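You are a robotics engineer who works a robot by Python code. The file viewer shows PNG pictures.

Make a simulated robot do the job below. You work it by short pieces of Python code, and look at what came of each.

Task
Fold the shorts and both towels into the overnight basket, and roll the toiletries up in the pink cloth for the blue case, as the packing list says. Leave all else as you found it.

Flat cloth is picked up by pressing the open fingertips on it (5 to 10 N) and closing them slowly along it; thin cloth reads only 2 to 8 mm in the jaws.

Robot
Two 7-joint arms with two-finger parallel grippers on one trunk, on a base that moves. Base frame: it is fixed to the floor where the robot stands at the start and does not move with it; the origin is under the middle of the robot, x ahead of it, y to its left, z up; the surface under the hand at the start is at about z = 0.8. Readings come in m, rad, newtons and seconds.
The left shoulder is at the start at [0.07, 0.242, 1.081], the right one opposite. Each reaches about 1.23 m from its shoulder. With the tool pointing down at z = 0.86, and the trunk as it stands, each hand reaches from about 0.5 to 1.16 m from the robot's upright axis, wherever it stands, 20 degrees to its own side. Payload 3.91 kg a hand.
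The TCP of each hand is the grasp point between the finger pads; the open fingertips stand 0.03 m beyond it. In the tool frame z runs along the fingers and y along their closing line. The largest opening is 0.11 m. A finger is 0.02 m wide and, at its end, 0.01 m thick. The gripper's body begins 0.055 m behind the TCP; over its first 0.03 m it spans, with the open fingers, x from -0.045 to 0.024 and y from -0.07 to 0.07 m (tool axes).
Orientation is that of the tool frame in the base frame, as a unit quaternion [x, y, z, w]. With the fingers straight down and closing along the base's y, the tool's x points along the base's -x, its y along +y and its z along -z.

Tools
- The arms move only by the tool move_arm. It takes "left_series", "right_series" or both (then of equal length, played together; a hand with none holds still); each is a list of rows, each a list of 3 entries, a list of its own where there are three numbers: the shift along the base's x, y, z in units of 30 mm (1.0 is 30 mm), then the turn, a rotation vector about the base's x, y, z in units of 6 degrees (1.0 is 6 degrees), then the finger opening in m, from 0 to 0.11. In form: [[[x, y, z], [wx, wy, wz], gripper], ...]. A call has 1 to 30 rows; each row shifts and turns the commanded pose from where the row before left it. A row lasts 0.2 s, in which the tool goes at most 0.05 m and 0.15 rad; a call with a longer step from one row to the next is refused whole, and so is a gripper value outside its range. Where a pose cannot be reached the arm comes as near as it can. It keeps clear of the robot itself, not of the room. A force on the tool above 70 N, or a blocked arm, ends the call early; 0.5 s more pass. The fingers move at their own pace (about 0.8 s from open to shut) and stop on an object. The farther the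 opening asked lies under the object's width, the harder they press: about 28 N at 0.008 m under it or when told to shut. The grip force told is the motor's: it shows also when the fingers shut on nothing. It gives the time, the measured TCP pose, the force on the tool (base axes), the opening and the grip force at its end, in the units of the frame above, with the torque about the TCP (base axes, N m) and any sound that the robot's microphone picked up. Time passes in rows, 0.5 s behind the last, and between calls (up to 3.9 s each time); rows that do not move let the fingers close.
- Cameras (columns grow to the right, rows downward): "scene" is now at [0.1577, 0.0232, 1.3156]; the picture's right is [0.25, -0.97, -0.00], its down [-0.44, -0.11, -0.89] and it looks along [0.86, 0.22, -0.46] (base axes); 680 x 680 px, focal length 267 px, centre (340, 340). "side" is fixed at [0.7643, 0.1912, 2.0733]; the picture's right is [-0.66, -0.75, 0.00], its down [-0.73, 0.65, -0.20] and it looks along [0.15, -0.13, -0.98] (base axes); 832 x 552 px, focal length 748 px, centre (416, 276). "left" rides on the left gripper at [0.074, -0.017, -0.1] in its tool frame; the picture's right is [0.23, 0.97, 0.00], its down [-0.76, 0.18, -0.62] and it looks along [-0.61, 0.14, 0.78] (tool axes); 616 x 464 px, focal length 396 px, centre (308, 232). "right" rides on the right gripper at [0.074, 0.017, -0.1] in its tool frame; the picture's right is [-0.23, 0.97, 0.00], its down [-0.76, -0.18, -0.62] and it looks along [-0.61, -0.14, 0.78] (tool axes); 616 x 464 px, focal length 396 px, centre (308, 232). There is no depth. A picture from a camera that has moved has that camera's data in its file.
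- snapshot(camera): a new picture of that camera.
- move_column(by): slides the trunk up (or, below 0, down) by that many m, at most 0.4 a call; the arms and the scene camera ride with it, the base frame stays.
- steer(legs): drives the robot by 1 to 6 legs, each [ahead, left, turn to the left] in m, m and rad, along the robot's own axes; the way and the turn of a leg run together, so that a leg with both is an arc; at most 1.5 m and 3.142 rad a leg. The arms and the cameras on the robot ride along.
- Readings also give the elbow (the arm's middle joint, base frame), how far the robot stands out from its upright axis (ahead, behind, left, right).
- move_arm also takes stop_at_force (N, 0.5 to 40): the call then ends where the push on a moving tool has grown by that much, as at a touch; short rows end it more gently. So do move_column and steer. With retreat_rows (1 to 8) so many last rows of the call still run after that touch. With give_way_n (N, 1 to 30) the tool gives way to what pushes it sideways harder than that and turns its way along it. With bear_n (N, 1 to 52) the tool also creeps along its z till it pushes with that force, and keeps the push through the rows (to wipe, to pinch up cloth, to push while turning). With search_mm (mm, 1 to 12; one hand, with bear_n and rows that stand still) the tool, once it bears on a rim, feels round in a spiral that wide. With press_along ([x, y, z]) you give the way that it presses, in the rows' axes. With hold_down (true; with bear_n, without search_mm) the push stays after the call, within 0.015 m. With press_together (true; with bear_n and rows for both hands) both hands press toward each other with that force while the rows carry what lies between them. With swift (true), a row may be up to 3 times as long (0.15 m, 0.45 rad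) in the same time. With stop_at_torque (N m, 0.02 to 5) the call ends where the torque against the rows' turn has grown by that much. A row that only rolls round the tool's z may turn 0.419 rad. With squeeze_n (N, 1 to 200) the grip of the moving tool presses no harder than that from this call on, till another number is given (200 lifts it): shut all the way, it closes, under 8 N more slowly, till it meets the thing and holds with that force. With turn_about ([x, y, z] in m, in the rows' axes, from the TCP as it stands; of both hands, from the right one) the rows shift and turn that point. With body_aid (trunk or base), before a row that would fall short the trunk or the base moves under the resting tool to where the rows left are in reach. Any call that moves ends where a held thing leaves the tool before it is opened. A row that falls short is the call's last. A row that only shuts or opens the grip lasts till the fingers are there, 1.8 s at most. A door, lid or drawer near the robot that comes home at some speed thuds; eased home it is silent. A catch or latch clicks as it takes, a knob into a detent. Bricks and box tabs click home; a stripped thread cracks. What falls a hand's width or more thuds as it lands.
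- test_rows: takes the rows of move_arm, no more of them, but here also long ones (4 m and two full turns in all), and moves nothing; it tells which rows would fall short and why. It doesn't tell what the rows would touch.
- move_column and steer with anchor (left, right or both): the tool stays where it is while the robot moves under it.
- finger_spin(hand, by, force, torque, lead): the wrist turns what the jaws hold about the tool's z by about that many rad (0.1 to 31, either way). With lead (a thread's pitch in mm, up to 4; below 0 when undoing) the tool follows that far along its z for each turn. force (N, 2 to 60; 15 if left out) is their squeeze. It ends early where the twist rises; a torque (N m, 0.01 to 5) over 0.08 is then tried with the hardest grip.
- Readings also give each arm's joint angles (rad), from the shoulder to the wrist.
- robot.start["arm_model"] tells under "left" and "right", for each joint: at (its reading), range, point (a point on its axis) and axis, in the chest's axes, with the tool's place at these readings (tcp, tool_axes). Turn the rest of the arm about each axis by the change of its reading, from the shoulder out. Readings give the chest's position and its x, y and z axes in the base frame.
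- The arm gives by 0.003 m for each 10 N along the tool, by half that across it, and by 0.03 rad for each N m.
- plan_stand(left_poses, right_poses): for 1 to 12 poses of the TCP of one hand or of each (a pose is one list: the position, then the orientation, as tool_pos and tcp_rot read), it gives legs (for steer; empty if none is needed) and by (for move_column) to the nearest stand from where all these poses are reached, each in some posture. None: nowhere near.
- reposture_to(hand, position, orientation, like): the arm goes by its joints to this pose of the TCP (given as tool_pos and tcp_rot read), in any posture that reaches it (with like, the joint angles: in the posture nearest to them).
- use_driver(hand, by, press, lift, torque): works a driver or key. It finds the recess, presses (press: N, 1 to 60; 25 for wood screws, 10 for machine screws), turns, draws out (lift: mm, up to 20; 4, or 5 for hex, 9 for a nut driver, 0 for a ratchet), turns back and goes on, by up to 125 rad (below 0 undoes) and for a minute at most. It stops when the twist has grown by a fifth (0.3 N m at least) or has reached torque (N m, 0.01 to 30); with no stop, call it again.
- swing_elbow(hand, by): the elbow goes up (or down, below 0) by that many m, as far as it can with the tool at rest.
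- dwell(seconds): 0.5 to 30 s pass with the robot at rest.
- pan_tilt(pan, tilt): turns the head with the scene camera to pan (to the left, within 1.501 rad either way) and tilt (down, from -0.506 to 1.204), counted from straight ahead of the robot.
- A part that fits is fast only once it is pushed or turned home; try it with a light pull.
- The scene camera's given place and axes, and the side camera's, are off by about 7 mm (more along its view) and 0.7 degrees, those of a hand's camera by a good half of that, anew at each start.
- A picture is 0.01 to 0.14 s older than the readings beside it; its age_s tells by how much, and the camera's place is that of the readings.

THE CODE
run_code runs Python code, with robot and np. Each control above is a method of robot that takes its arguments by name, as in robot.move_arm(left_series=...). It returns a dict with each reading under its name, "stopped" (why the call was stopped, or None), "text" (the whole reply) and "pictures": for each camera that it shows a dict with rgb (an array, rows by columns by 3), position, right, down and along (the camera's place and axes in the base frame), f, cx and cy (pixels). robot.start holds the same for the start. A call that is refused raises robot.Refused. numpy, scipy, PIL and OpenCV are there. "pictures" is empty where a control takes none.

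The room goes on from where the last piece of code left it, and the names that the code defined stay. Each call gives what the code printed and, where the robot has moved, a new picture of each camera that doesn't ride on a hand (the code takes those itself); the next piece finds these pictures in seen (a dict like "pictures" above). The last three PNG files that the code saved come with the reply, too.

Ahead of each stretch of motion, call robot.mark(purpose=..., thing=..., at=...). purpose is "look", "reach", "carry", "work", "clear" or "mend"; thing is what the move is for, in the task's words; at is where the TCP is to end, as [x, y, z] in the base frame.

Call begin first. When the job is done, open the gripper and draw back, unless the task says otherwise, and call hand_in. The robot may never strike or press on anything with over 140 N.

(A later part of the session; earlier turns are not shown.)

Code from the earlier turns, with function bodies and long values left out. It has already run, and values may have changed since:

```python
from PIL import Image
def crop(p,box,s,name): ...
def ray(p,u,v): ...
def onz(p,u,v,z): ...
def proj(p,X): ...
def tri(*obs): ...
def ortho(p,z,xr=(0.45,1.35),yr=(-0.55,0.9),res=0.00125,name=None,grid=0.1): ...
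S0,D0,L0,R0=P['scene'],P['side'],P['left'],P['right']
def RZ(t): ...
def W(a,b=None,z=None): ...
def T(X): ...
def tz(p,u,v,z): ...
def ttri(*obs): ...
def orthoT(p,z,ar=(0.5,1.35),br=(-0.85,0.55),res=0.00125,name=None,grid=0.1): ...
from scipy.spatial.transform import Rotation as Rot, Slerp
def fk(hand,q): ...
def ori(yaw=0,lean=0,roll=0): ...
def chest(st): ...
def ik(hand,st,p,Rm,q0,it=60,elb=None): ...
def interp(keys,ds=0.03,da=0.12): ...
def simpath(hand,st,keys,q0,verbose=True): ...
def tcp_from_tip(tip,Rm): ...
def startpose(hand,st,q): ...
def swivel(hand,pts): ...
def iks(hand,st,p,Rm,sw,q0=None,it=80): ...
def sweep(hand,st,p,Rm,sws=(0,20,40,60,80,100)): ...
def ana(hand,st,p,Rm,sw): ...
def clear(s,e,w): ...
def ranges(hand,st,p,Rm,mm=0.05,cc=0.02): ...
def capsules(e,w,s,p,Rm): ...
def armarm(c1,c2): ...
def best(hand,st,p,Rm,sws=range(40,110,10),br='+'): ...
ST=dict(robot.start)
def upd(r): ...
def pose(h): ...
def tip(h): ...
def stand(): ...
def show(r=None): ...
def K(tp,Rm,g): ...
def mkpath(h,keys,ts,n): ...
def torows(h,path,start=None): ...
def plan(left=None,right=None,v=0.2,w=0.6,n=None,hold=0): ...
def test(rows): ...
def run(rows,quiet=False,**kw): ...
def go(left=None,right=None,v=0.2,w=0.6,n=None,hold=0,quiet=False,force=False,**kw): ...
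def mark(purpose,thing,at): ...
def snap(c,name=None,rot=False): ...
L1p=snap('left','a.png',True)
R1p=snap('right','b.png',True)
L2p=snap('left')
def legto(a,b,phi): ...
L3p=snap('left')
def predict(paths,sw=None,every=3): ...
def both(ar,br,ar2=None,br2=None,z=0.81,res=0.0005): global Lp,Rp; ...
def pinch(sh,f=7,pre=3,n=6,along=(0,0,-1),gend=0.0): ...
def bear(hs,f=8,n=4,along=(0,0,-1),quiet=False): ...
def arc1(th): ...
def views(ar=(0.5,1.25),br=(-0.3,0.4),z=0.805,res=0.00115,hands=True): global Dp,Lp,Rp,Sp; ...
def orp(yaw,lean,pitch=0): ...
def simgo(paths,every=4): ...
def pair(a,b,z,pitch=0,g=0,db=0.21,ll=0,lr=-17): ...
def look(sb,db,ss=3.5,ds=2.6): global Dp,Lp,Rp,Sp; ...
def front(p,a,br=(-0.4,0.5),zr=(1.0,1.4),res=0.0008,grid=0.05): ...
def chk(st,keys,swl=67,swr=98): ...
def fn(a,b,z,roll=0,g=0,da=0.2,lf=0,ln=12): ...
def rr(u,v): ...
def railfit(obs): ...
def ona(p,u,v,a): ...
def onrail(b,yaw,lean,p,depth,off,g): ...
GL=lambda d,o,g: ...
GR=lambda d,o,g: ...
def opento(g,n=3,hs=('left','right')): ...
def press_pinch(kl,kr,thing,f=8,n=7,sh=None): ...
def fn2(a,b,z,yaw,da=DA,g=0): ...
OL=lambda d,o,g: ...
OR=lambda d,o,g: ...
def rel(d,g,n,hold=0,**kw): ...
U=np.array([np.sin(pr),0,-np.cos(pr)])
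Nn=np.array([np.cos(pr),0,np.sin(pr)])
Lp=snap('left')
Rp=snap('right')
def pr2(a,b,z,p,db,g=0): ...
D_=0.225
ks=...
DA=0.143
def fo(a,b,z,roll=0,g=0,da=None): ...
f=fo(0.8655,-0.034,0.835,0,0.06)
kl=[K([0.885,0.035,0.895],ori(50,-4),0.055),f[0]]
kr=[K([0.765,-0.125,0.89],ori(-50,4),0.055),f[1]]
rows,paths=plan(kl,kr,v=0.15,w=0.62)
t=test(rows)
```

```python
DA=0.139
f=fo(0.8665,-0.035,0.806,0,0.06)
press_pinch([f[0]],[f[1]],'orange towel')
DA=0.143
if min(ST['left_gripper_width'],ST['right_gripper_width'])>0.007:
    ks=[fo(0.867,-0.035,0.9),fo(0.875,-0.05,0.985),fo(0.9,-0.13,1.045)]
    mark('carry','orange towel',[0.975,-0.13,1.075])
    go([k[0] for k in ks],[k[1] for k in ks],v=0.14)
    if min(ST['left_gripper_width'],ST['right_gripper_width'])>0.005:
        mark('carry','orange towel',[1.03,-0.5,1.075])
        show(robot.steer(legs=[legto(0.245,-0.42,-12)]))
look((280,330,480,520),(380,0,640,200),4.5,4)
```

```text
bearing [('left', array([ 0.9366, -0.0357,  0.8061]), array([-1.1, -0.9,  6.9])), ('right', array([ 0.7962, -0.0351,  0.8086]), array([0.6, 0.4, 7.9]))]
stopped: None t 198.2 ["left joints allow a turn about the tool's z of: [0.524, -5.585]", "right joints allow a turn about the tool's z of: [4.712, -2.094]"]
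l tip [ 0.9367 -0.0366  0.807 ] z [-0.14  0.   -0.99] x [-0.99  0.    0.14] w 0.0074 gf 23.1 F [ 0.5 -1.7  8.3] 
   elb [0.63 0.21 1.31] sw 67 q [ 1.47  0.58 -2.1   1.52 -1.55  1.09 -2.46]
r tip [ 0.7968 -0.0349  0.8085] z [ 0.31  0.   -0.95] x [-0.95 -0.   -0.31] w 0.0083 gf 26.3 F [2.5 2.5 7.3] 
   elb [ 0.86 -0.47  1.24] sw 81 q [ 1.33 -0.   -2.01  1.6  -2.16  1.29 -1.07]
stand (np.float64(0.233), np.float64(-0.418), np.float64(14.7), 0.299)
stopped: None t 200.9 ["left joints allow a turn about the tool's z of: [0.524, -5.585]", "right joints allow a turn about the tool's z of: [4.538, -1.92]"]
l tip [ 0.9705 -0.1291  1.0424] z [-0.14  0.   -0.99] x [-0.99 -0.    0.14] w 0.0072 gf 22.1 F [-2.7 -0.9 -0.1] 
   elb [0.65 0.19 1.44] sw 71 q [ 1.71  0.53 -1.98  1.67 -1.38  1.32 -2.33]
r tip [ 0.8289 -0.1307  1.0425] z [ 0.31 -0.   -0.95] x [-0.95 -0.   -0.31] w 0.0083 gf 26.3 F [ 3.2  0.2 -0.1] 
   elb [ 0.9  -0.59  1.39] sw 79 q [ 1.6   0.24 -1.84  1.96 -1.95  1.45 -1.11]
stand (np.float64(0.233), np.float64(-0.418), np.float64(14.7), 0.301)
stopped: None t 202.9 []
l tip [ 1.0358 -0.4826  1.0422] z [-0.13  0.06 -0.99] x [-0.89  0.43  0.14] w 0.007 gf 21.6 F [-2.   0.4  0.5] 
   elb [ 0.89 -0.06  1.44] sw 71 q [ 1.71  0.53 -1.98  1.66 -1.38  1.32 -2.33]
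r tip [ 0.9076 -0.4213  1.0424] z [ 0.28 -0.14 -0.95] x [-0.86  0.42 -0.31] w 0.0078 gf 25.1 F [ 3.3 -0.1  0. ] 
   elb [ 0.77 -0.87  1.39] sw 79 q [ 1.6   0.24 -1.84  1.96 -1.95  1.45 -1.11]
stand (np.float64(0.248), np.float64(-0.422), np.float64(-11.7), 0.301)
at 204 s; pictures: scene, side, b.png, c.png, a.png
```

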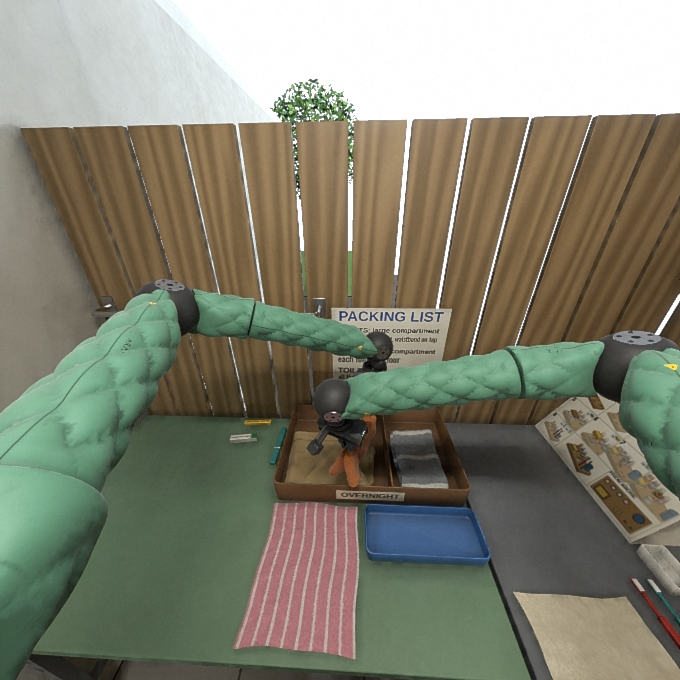

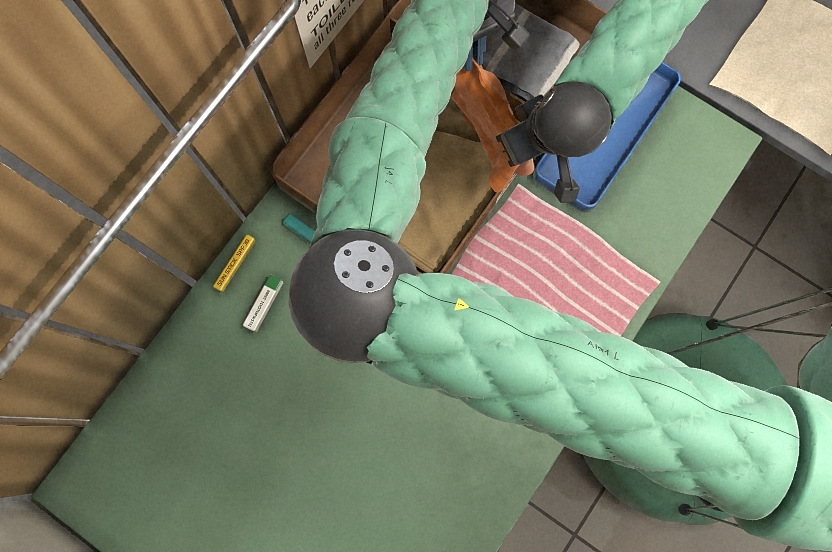

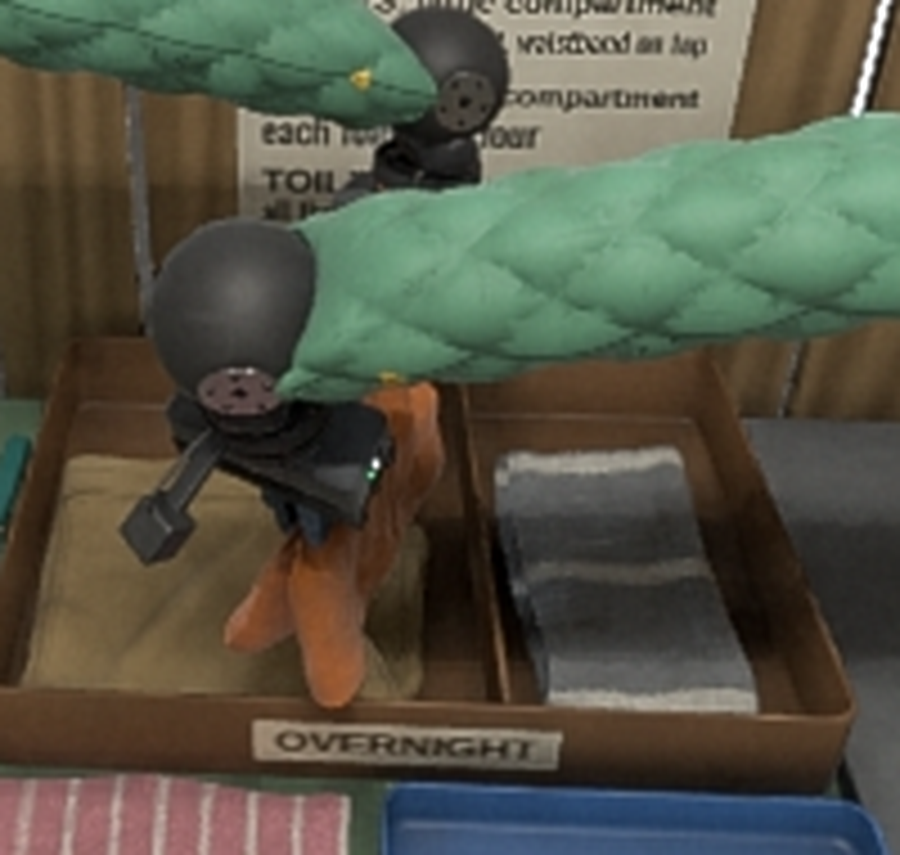

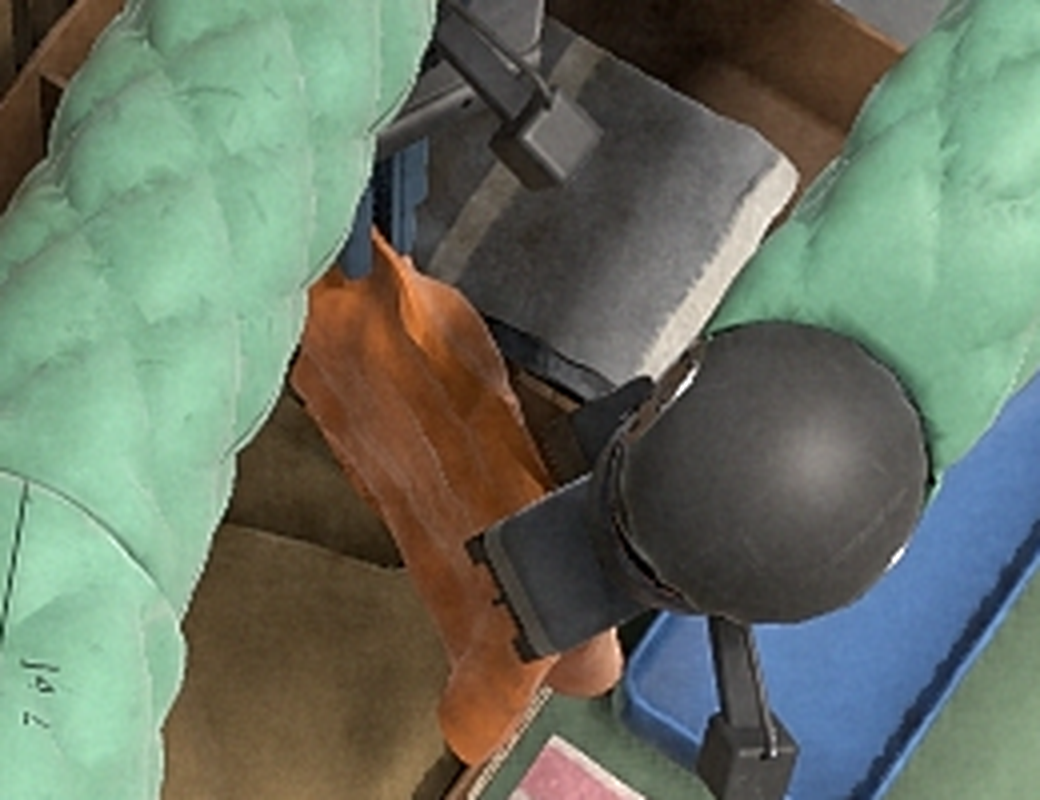

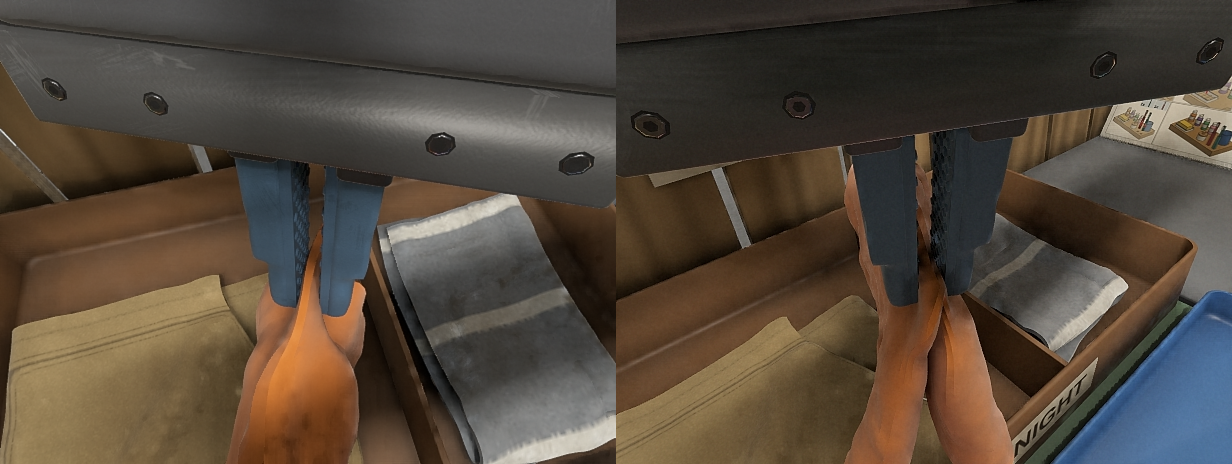

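```python
DA=0.139;AC=1.055
def fo2(a,b,z,yaw,g=0):
    l,r_=fo(0,0,z,0,g);Rz=RZ(np.radians(yaw));c=np.array([a,b,0])
    return (Rz@l[0]+c,Rz@l[1],g),(Rz@r_[0]+c,Rz@r_[1],g)
ks=[fo2(1.015,-0.47,1.035,-12),fo(AC,-0.485,1.005),fo(AC,-0.497,0.966),fo(AC,-0.56,0.94,-5),fo(AC,-0.625,0.902,-8),fo(AC,-0.668,0.872,-8),fo(AC,-0.702,0.848,-6)]
rows,paths=plan([k[0] for k in ks],[k[1] for k in ks],v=0.1,w=0.4);t=test(rows);print(len(rows['left']),t);predict(paths,every=5)
mark('carry','orange towel',[1.128,-0.705,0.878])
if t=='every row is in reach':run(rows)
look((330,370,520,520),(400,0,640,160),5,4.5)
```

```text
21 every row is in reach
 0 | l m0.58 e[ 0.89 -0.06  1.43] c0.38 | r m0.59 e[ 0.77 -0.88  1.38] c0.38 aa 0.04
 5 | l m0.59 e[ 0.9  -0.08  1.4 ] c0.36 | r m0.66 e[ 0.75 -0.92  1.37] c0.35 aa 0.03
10 | l m0.59 e[ 0.91 -0.16  1.35] c0.29 | r m0.66 e[ 0.72 -0.98  1.33] c0.28 aa 0.03
15 | l m0.52 e[ 0.9  -0.29  1.3 ] c0.23 | r m0.66 e[ 0.66 -1.05  1.3 ] c0.22 aa 0.03
20 | l m0.37 e[ 0.87 -0.36  1.26] c0.19 | r m0.67 e[ 0.62 -1.07  1.27] c0.18 aa 0.03
20 | l m0.37 e[ 0.87 -0.36  1.26] c0.19 | r m0.67 e[ 0.62 -1.07  1.27] c0.18 aa 0.03
stopped: None t 209.7 ["left joints allow a turn about the tool's z of: [0.698, -5.236]", "right joints allow a turn about the tool's z of: [5.934, -1.222]"]
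l tip [ 1.1241 -0.7037  0.8476] z [-0.14  0.11 -0.98] x [-0.99 -0.02  0.13] w 0.0069 gf 22.0 F [-0.7 -0.2  0.8] 
   elb [ 0.87 -0.35  1.27] sw 71 q [ 1.4  -0.02 -1.99  0.8  -1.35  1.31 -2.12]
r tip [ 0.9858 -0.7045  0.8488] z [ 0.31  0.11 -0.94] x [-0.95  0.03 -0.31] w 0.0077 gf 25.0 F [0.9 0.5 0.9] 
   elb [ 0.63 -1.07  1.3 ] sw 74 q [ 1.44  0.68 -2.01  1.78 -2.1   0.84 -1.98]
stand (np.float64(0.247), np.float64(-0.422), np.float64(-11.6), 0.3)
at 211 s; pictures: scene, side, b.png, c.png, a.png
```

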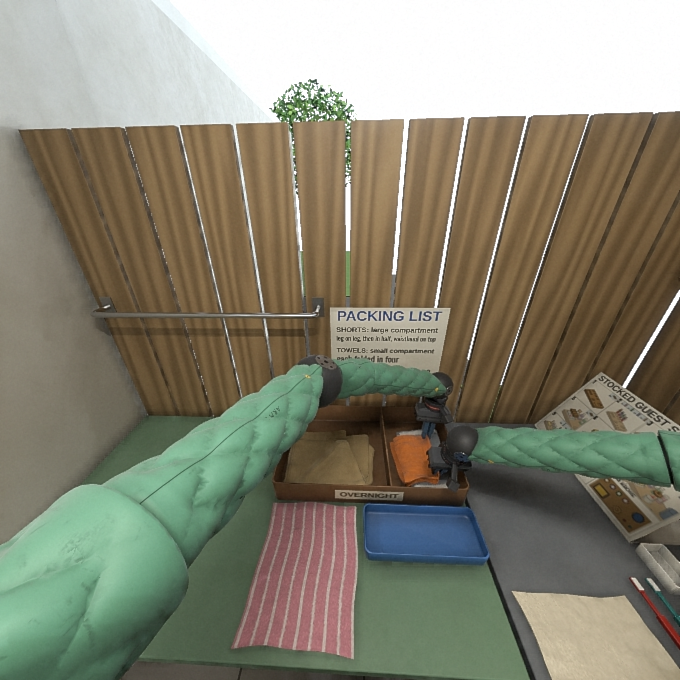

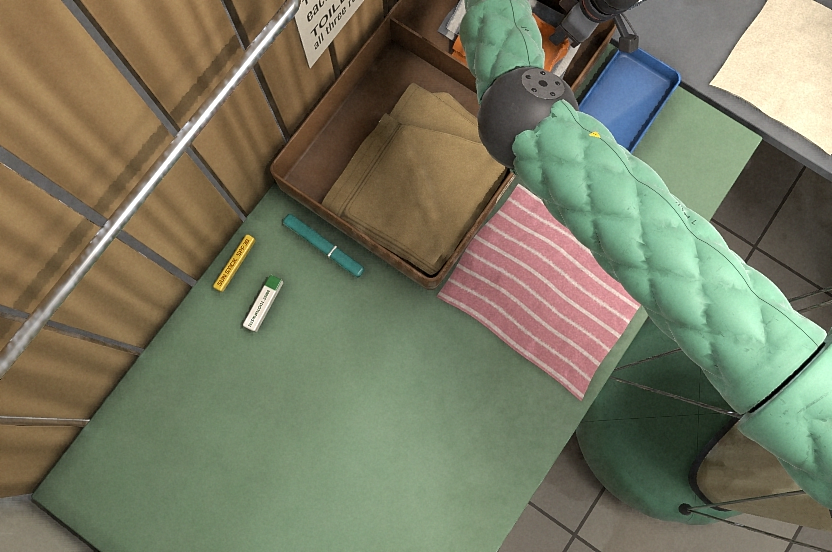

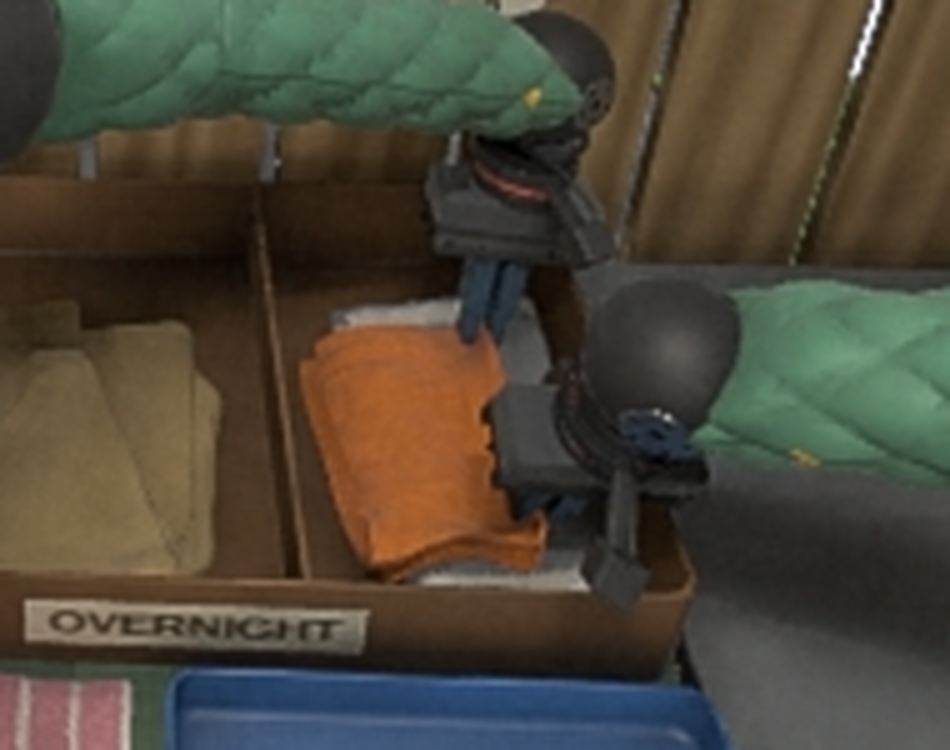

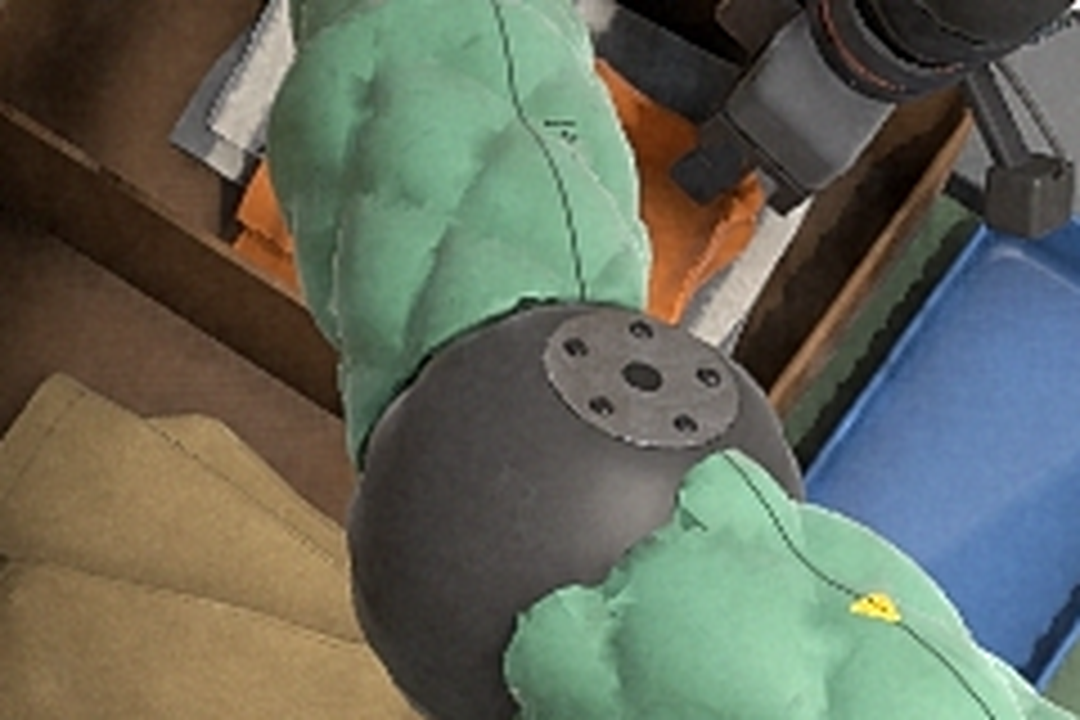

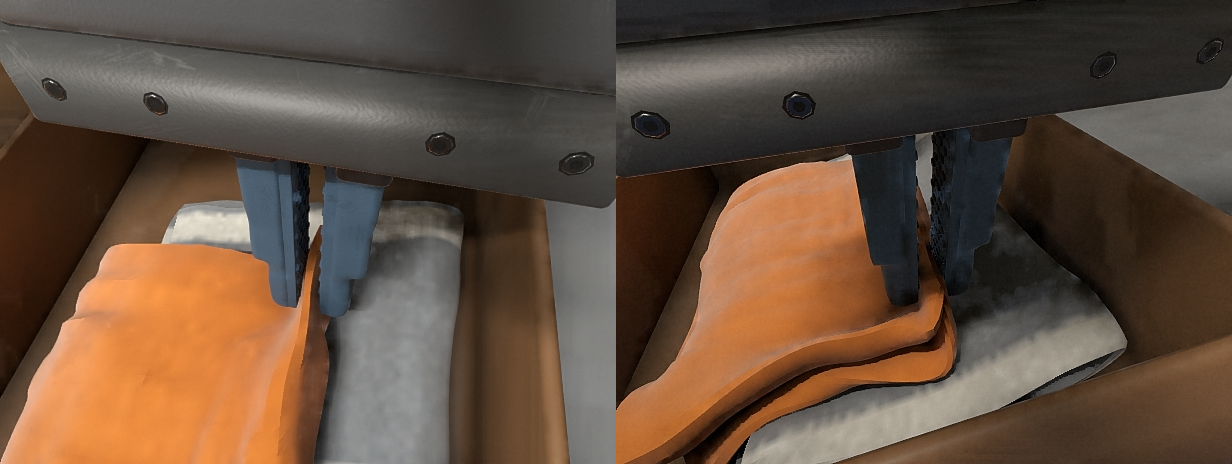

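```python
mark('clear','orange towel',[1.05,-0.62,1.02])
opento(0.03,2)
ks=[fo(AC,-0.716,0.85,-3,0.03),fo(AC,-0.721,0.88,0,0.03),fo(1.04,-0.70,0.96,0,0.04,0.15)]
go([k[0] for k in ks]+[K([1.05,-0.56,1.0],ori(0,0),0.05)],[k[1] for k in ks]+[K([0.87,-0.68,1.0],ori(0,12),0.05)],v=0.14)
look((330,370,520,520),(400,0,640,160),5,4.5)
```

```text
stopped: None t 215.5 ["left joints allow a turn about the tool's z of: [1.047, -4.887]", "right joints allow a turn about the tool's z of: [5.061, -1.222]"]
l tip [ 1.05   -0.5594  0.9999] z [-0. -0. -1.] x [-1. -0.  0.] w 0.0509 gf 0.0 F [0.1 0.2 0.6] 
   elb [ 0.9  -0.12  1.43] sw 68 q [ 1.69  0.41 -2.04  1.61 -1.47  1.15 -1.79]
r tip [ 0.8697 -0.6799  0.9998] z [ 0.21 -0.   -0.98] x [-0.98  0.   -0.21] w 0.0507 gf 0.0 F [0.3 0.  0.1] 
   elb [ 0.61 -1.1   1.4 ] sw 75 q [ 1.64  0.76 -1.99  2.14 -1.96  1.16 -1.86]
stand (np.float64(0.247), np.float64(-0.422), np.float64(-11.6), 0.301)
at 216 s; pictures: scene, side, b.png, c.png, a.png
```

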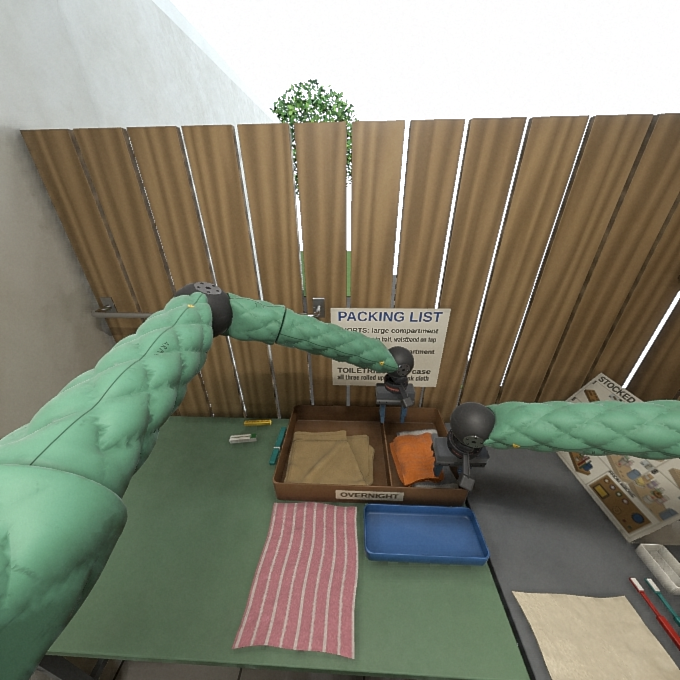

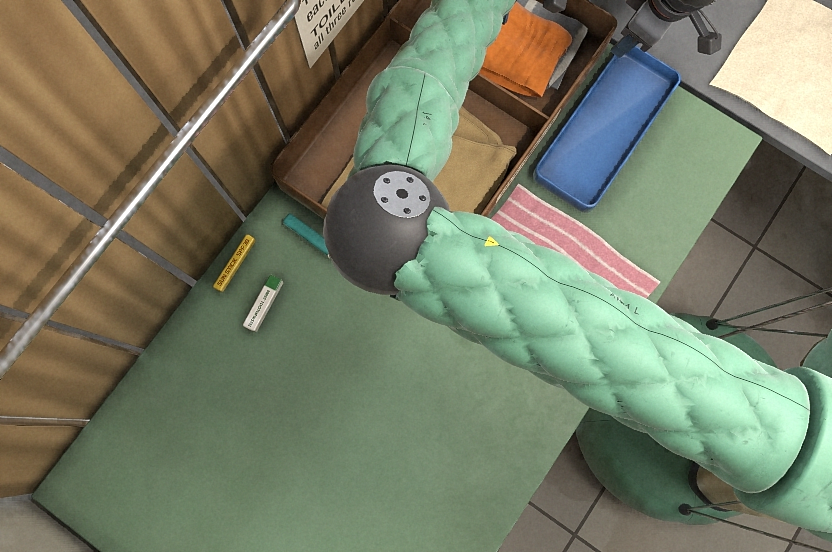

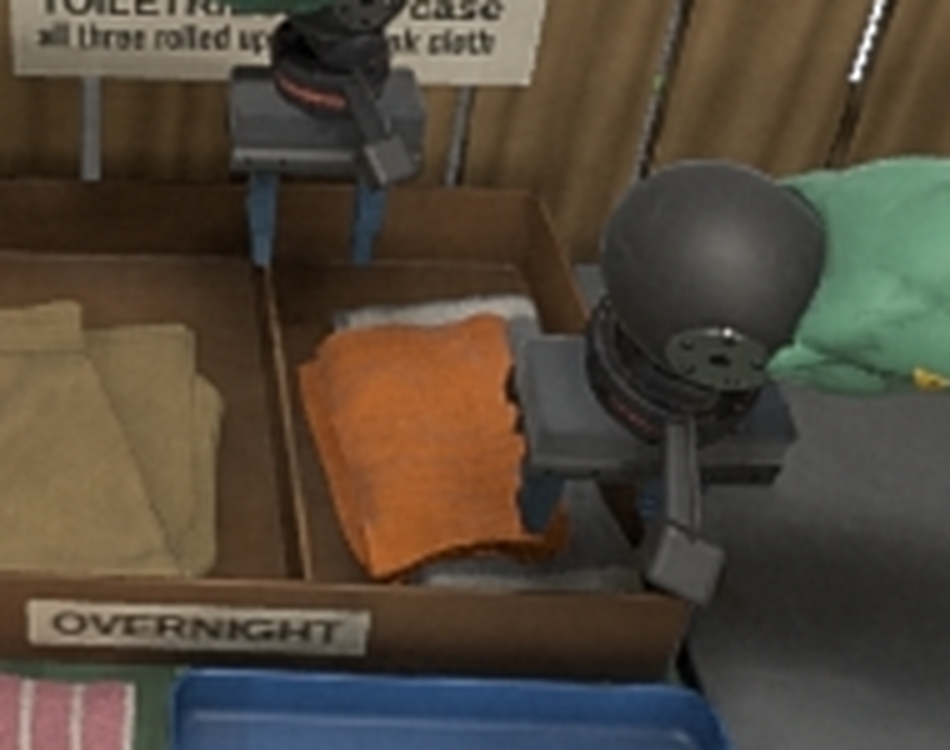

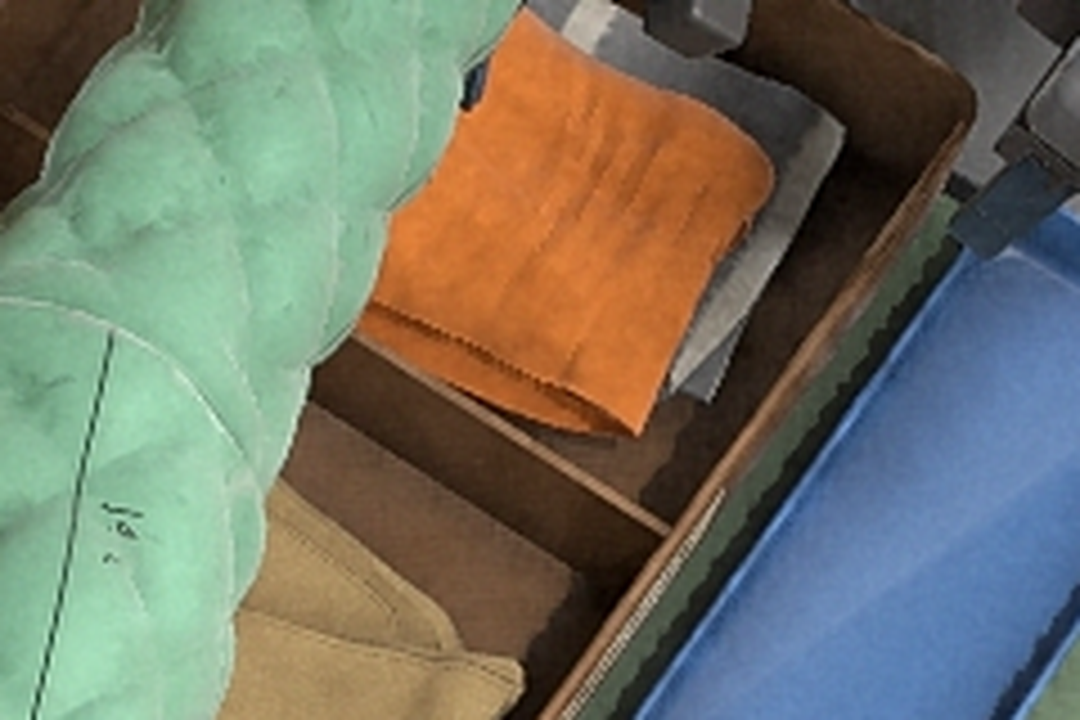

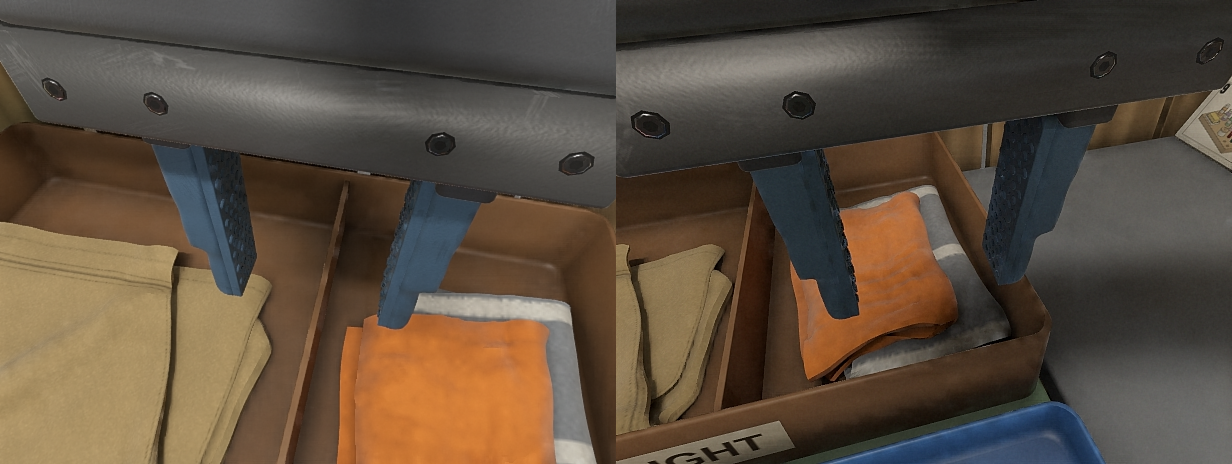

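```python
Image.fromarray(np.hstack([orthoT(L3p,0.82,(1.0,1.27),(-0.21,0.06),0.0005,grid=0.05),orthoT(D0,0.82,(1.0,1.27),(-0.21,0.06),0.0005,grid=0.05)])).save('a.png')
Image.fromarray(np.hstack([orthoT(L1p,0.82,(1.0,1.27),(-0.21,0.06),0.0005,grid=0.05),orthoT(R1p,0.82,(1.0,1.27),(-0.21,0.06),0.0005,grid=0.05)])).save('b.png')
orthoT(L2p,0.803,(0.55,0.93),(-0.8,-0.15),0.00058,'c.png',grid=0.05)
for st in [(0.15,-0.36,0,0.3),(0.14,-0.36,-10,0.3),(0.16,-0.38,5,0.3)]:
    print(st)
    chk(st,[(K([1.21,-0.045,0.81],orp(90,0,20),0),None),(K([1.127,-0.017,0.806],ori(0,0),0),None),(K([1.105,-0.158,0.806],ori(0,0),0),None),(K([0.73,-0.32,0.81],orp(90,0,20),0),None),(K([0.71,-0.32,0.81],ori(0,0),0),None),
      pair(0.62,-0.32,0.805,0,db=0.2,ll=-6,lr=-16),pair(0.77,-0.32,0.85,-25,db=0.2,ll=-6,lr=-16),(None,K([0.72,-0.32,0.815],orp(-90,0,22),0)),(None,K([0.72,-0.32,0.83],orp(-90,0,-55),0)),(None,K([0.813,-0.62,0.815],orp(-90,0,0),0))],swl=68,swr=85)
```

```text
(0.15, -0.36, 0, 0.3)
 | [ 1.21 -0.04  0.81] m0.60 e[0.71 0.08 1.25] c0.14 q2 0.45 q5 -1.6 q7 -1.1
 | [ 1.13 -0.02  0.81] m0.22 e[0.7  0.11 1.26] c0.15 q2 0.50 q5 -1.4 q7 -2.8
 | [ 1.1  -0.16  0.81] m0.45 e[0.72 0.06 1.27] c0.15 q2 0.40 q5 -1.4 q7 -2.6
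 | [ 0.73 -0.32  0.81] m0.30 e[0.72 0.09 1.3 ] c0.14 q2 0.44 q5 -2.4 q7 0.4
 | [ 0.71 -0.32  0.81] m0.34 e[0.72 0.09 1.32] c0.16 q2 0.46 q5 -2.0 q7 -1.5
 | [ 0.62 -0.22  0.8 ] m0.28 e[0.64 0.22 1.3 ] c0.15 q2 0.73 q5 -2.2 q7 0.1 | [ 0.62 -0.42  0.8 ] m0.34 e[ 0.6  -0.95  1.2 ] c0.14 q2 0.76 q5 -2.2 q7 0.0 aa 0.05
 | [ 0.77 -0.22  0.85] m0.44 e[0.68 0.18 1.33] c0.17 q2 0.64 q5 -1.3 q7 -0.6 | [ 0.77 -0.42  0.85] m0.78 e[ 0.65 -0.9   1.23] c0.17 q2 0.65 q5 -1.4 q7 -0.5 aa 0.05
 | [ 0.72 -0.32  0.82] m0.37 e[ 0.71 -0.78  1.21] c0.14 q2 0.40 q5 -2.5 q7 0.3
 | [ 0.72 -0.32  0.83] m0.42 e[ 0.71 -0.73  1.18] c0.08 q2 0.31 q5 -1.0 q7 -0.6
 | [ 0.81 -0.62  0.82] m0.66 e[ 0.55 -1.    1.22] c0.16 q2 0.91 q5 -2.0 q7 -0.5
(0.14, -0.36, -10, 0.3)
 | [ 1.21 -0.04  0.81] m0.64 e[0.73 0.11 1.26] c0.14 q2 0.70 q5 -1.6 q7 -1.0
 | [ 1.13 -0.02  0.81] m0.28 e[0.72 0.13 1.27] c0.15 q2 0.75 q5 -1.4 q7 -2.7
 | [ 1.1  -0.16  0.81] m0.51 e[0.74 0.08 1.28] c0.15 q2 0.65 q5 -1.5 q7 -2.5
 | [ 0.73 -0.32  0.81] m0.30 e[0.75 0.08 1.3 ] c0.14 q2 0.64 q5 -2.5 q7 0.5
 | [ 0.71 -0.32  0.81] m0.34 e[0.74 0.09 1.31] c0.16 q2 0.66 q5 -2.0 q7 -1.4
 | [ 0.62 -0.22  0.8 ] m0.26 e[0.65 0.22 1.3 ] c0.15 q2 0.95 q5 -2.3 q7 0.2 | [ 0.62 -0.42  0.8 ] m0.44 e[ 0.56 -0.94  1.21] c0.14 q2 0.56 q5 -2.1 q7 -0.1 aa 0.05
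 | [ 0.77 -0.22  0.85] m0.44 e[0.69 0.18 1.33] c0.17 q2 0.86 q5 -1.3 q7 -0.6 | [ 0.77 -0.42  0.85] m0.73 e[ 0.62 -0.88  1.23] c0.17 q2 0.42 q5 -1.3 q7 -0.6 aa 0.05
 | [ 0.72 -0.32  0.82] m0.42 e[ 0.66 -0.78  1.21] c0.14 q2 0.22 q5 -2.4 q7 0.2
 | [ 0.72 -0.32  0.83] m0.34 e[ 0.67 -0.7   1.18] c0.08 q2 0.08 q5 -1.0 q7 -0.6
 | [ 0.81 -0.62  0.82] m0.78 e[ 0.53 -0.99  1.22] c0.16 q2 0.68 q5 -1.9 q7 -0.6
(0.16, -0.38, 5, 0.3)
 | [ 1.21 -0.04  0.81] m0.59 e[0.7  0.06 1.25] c0.14 q2 0.35 q5 -1.5 q7 -1.2
 | [ 1.13 -0.02  0.81] m0.16 e[0.69 0.09 1.25] c0.15 q2 0.40 q5 -1.4 q7 -2.8
 | [ 1.1  -0.16  0.81] m0.40 e[0.71 0.04 1.27] c0.15 q2 0.31 q5 -1.4 q7 -2.6
 | [ 0.73 -0.32  0.81] m0.30 e[0.7  0.09 1.3 ] c0.14 q2 0.39 q5 -2.4 q7 0.4
 | [ 0.71 -0.32  0.81] m0.34 e[0.7  0.09 1.32] c0.16 q2 0.40 q5 -2.0 q7 -1.5
 | [ 0.62 -0.22  0.8 ] m0.28 e[0.62 0.22 1.3 ] c0.15 q2 0.68 q5 -2.2 q7 0.1 | [ 0.62 -0.42  0.8 ] m0.30 e[ 0.64 -0.95  1.2 ] c0.14 q2 0.81 q5 -2.3 q7 0.1 aa 0.05
 | [ 0.77 -0.22  0.85] m0.44 e[0.66 0.17 1.33] c0.17 q2 0.57 q5 -1.3 q7 -0.6 | [ 0.77 -0.42  0.85] m0.71 e[ 0.68 -0.91  1.23] c0.17 q2 0.74 q5 -1.4 q7 -0.5 aa 0.05
 | [ 0.72 -0.32  0.82] m0.36 e[ 0.74 -0.77  1.21] c0.14 q2 0.44 q5 -2.5 q7 0.4
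 | [ 0.72 -0.32  0.83] m0.47 e[ 0.74 -0.74  1.18] c0.08 q2 0.39 q5 -1.0 q7 -0.5
 | [ 0.81 -0.62  0.82] m0.59 e[ 0.58 -1.02  1.22] c0.16 q2 1.00 q5 -2.0 q7 -0.5
at 216 s; pictures: a.png, b.png, c.png
```

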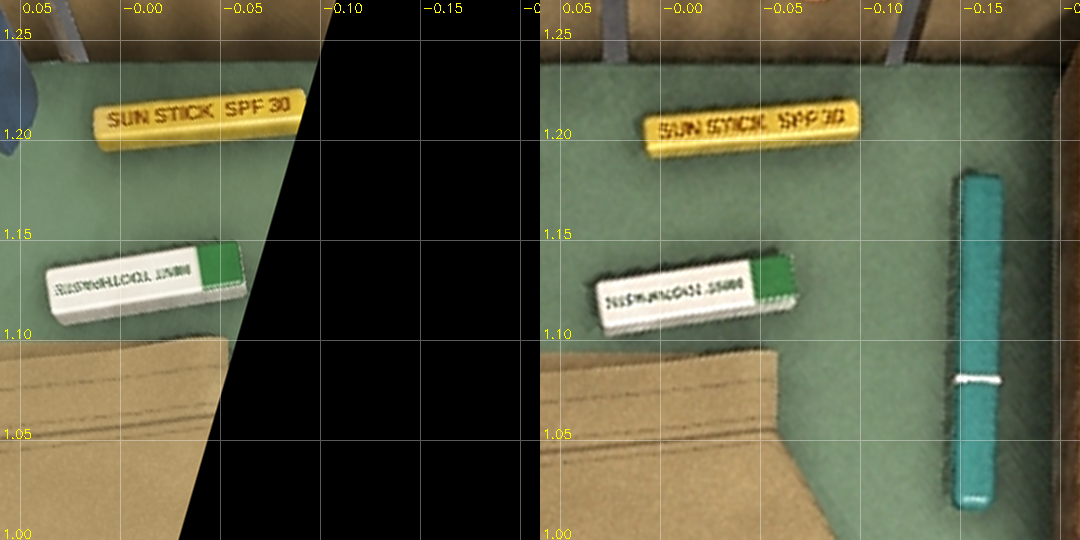

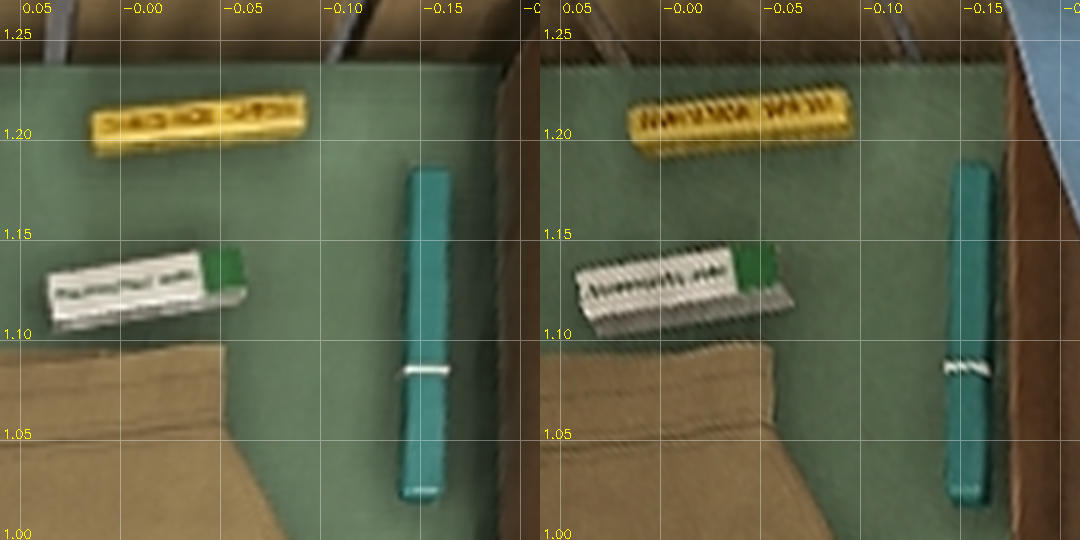

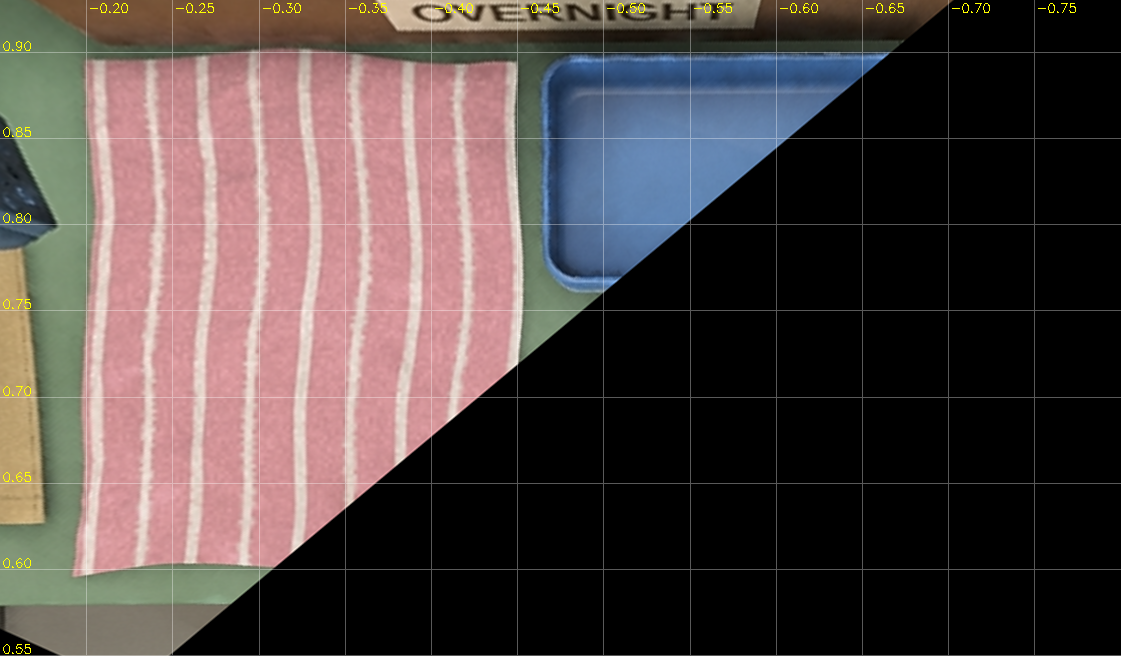

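```python
mark('reach','toothbrush case',[1.106,-0.148,0.885])
show(robot.steer(legs=[legto(0.16,-0.36,0)]))
RB=RZ(np.radians(-1.7))@Rot.from_euler('x',-10,degrees=True).as_matrix()@ori(0,0)
kl=[K([1.05,-0.2,0.97],RB,0.04),K([1.1,-0.146,0.9],RB,0.036),K([1.106,-0.146,0.85],RB,0.036)]
kr=[K([0.76,-0.56,1.0],orp(-30,0,5),0.045),K([0.68,-0.62,0.98],orp(-80,-10,0),0.042)]
rows,paths=plan(kl,kr,v=0.16);t=test(rows);print(len(rows['left']),t);predict(paths,every=4)
if t=='every row is in reach':run(rows)
Lp=snap('left');Image.fromarray(Lp['rgb'][::-1,::-1]).resize((924,696)).save('a.png')
orthoT(Lp,0.814,(1.0,1.27),(-0.24,0.06),0.0004,'b.png',grid=0.05);
```

```text
stopped: None t 217.3 []
l tip [ 0.9697 -0.3285  1.0044] z [ 0.01 -0.01 -1.  ] x [-0.98 -0.2  -0.  ] w 0.0509 gf 0.1 F [ 0.7 -0.1  0.5] 
   elb [0.74 0.07 1.43] sw 68 q [ 1.7   0.41 -2.04  1.61 -1.47  1.15 -1.79]
r tip [ 0.8166 -0.4825  1.0051] z [ 0.21  0.04 -0.98] x [-0.96 -0.2  -0.21] w 0.0507 gf 0.0 F [ 0.7  0.7 -0.4] 
   elb [ 0.65 -0.95  1.4 ] sw 75 q [ 1.64  0.76 -1.99  2.14 -1.96  1.16 -1.86]
stand (np.float64(0.161), np.float64(-0.358), np.float64(0.1), 0.302)
14 every row is in reach
 0 | l m0.52 e[0.74 0.08 1.42] c0.30 | r m0.37 e[ 0.65 -0.95  1.4 ] c0.35 aa 0.12
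 4 | l m0.51 e[0.72 0.13 1.41] c0.26 | r m0.32 e[ 0.61 -0.99  1.4 ] c0.35 aa 0.27
 8 | l m0.45 e[0.71 0.14 1.37] c0.24 | r m0.26 e[ 0.56 -1.04  1.39] c0.34 aa 0.32
12 | l m0.34 e[0.72 0.11 1.31] c0.21 | r m0.22 e[ 0.5  -1.07  1.38] c0.32 aa 0.32
13 | l m0.32 e[0.72 0.11 1.3 ] c0.19 | r m0.21 e[ 0.49 -1.08  1.38] c0.32 aa 0.32
stopped: None t 221.2 ["left joints allow a turn about the tool's z of: [0.349, -5.76]", "right joints allow a turn about the tool's z of: [3.665, -2.443]"]
l tip [ 1.1102 -0.1489  0.8471] z [-0.01 -0.17 -0.99] x [-1.    0.03  0.  ] w 0.0358 gf 0.1 F [-0.2  0.3  0.7] 
   elb [0.71 0.12 1.29] sw 71 q [ 1.41  0.51 -1.94  1.11 -1.33  1.01 -2.64]
r tip [ 0.685  -0.6229  0.9764] z [-0.03  0.17 -0.98] x [-0.17  0.97  0.18] w 0.0418 gf 0.1 F [-0.3 -0.2  0.1] 
   elb [ 0.47 -1.09  1.35] sw 79 q [ 1.49  1.18 -1.93  2.31 -1.8   1.13 -0.59]
stand (np.float64(0.161), np.float64(-0.358), np.float64(0.1), 0.303)
at 221 s; pictures: scene, side, a.png, b.png
```

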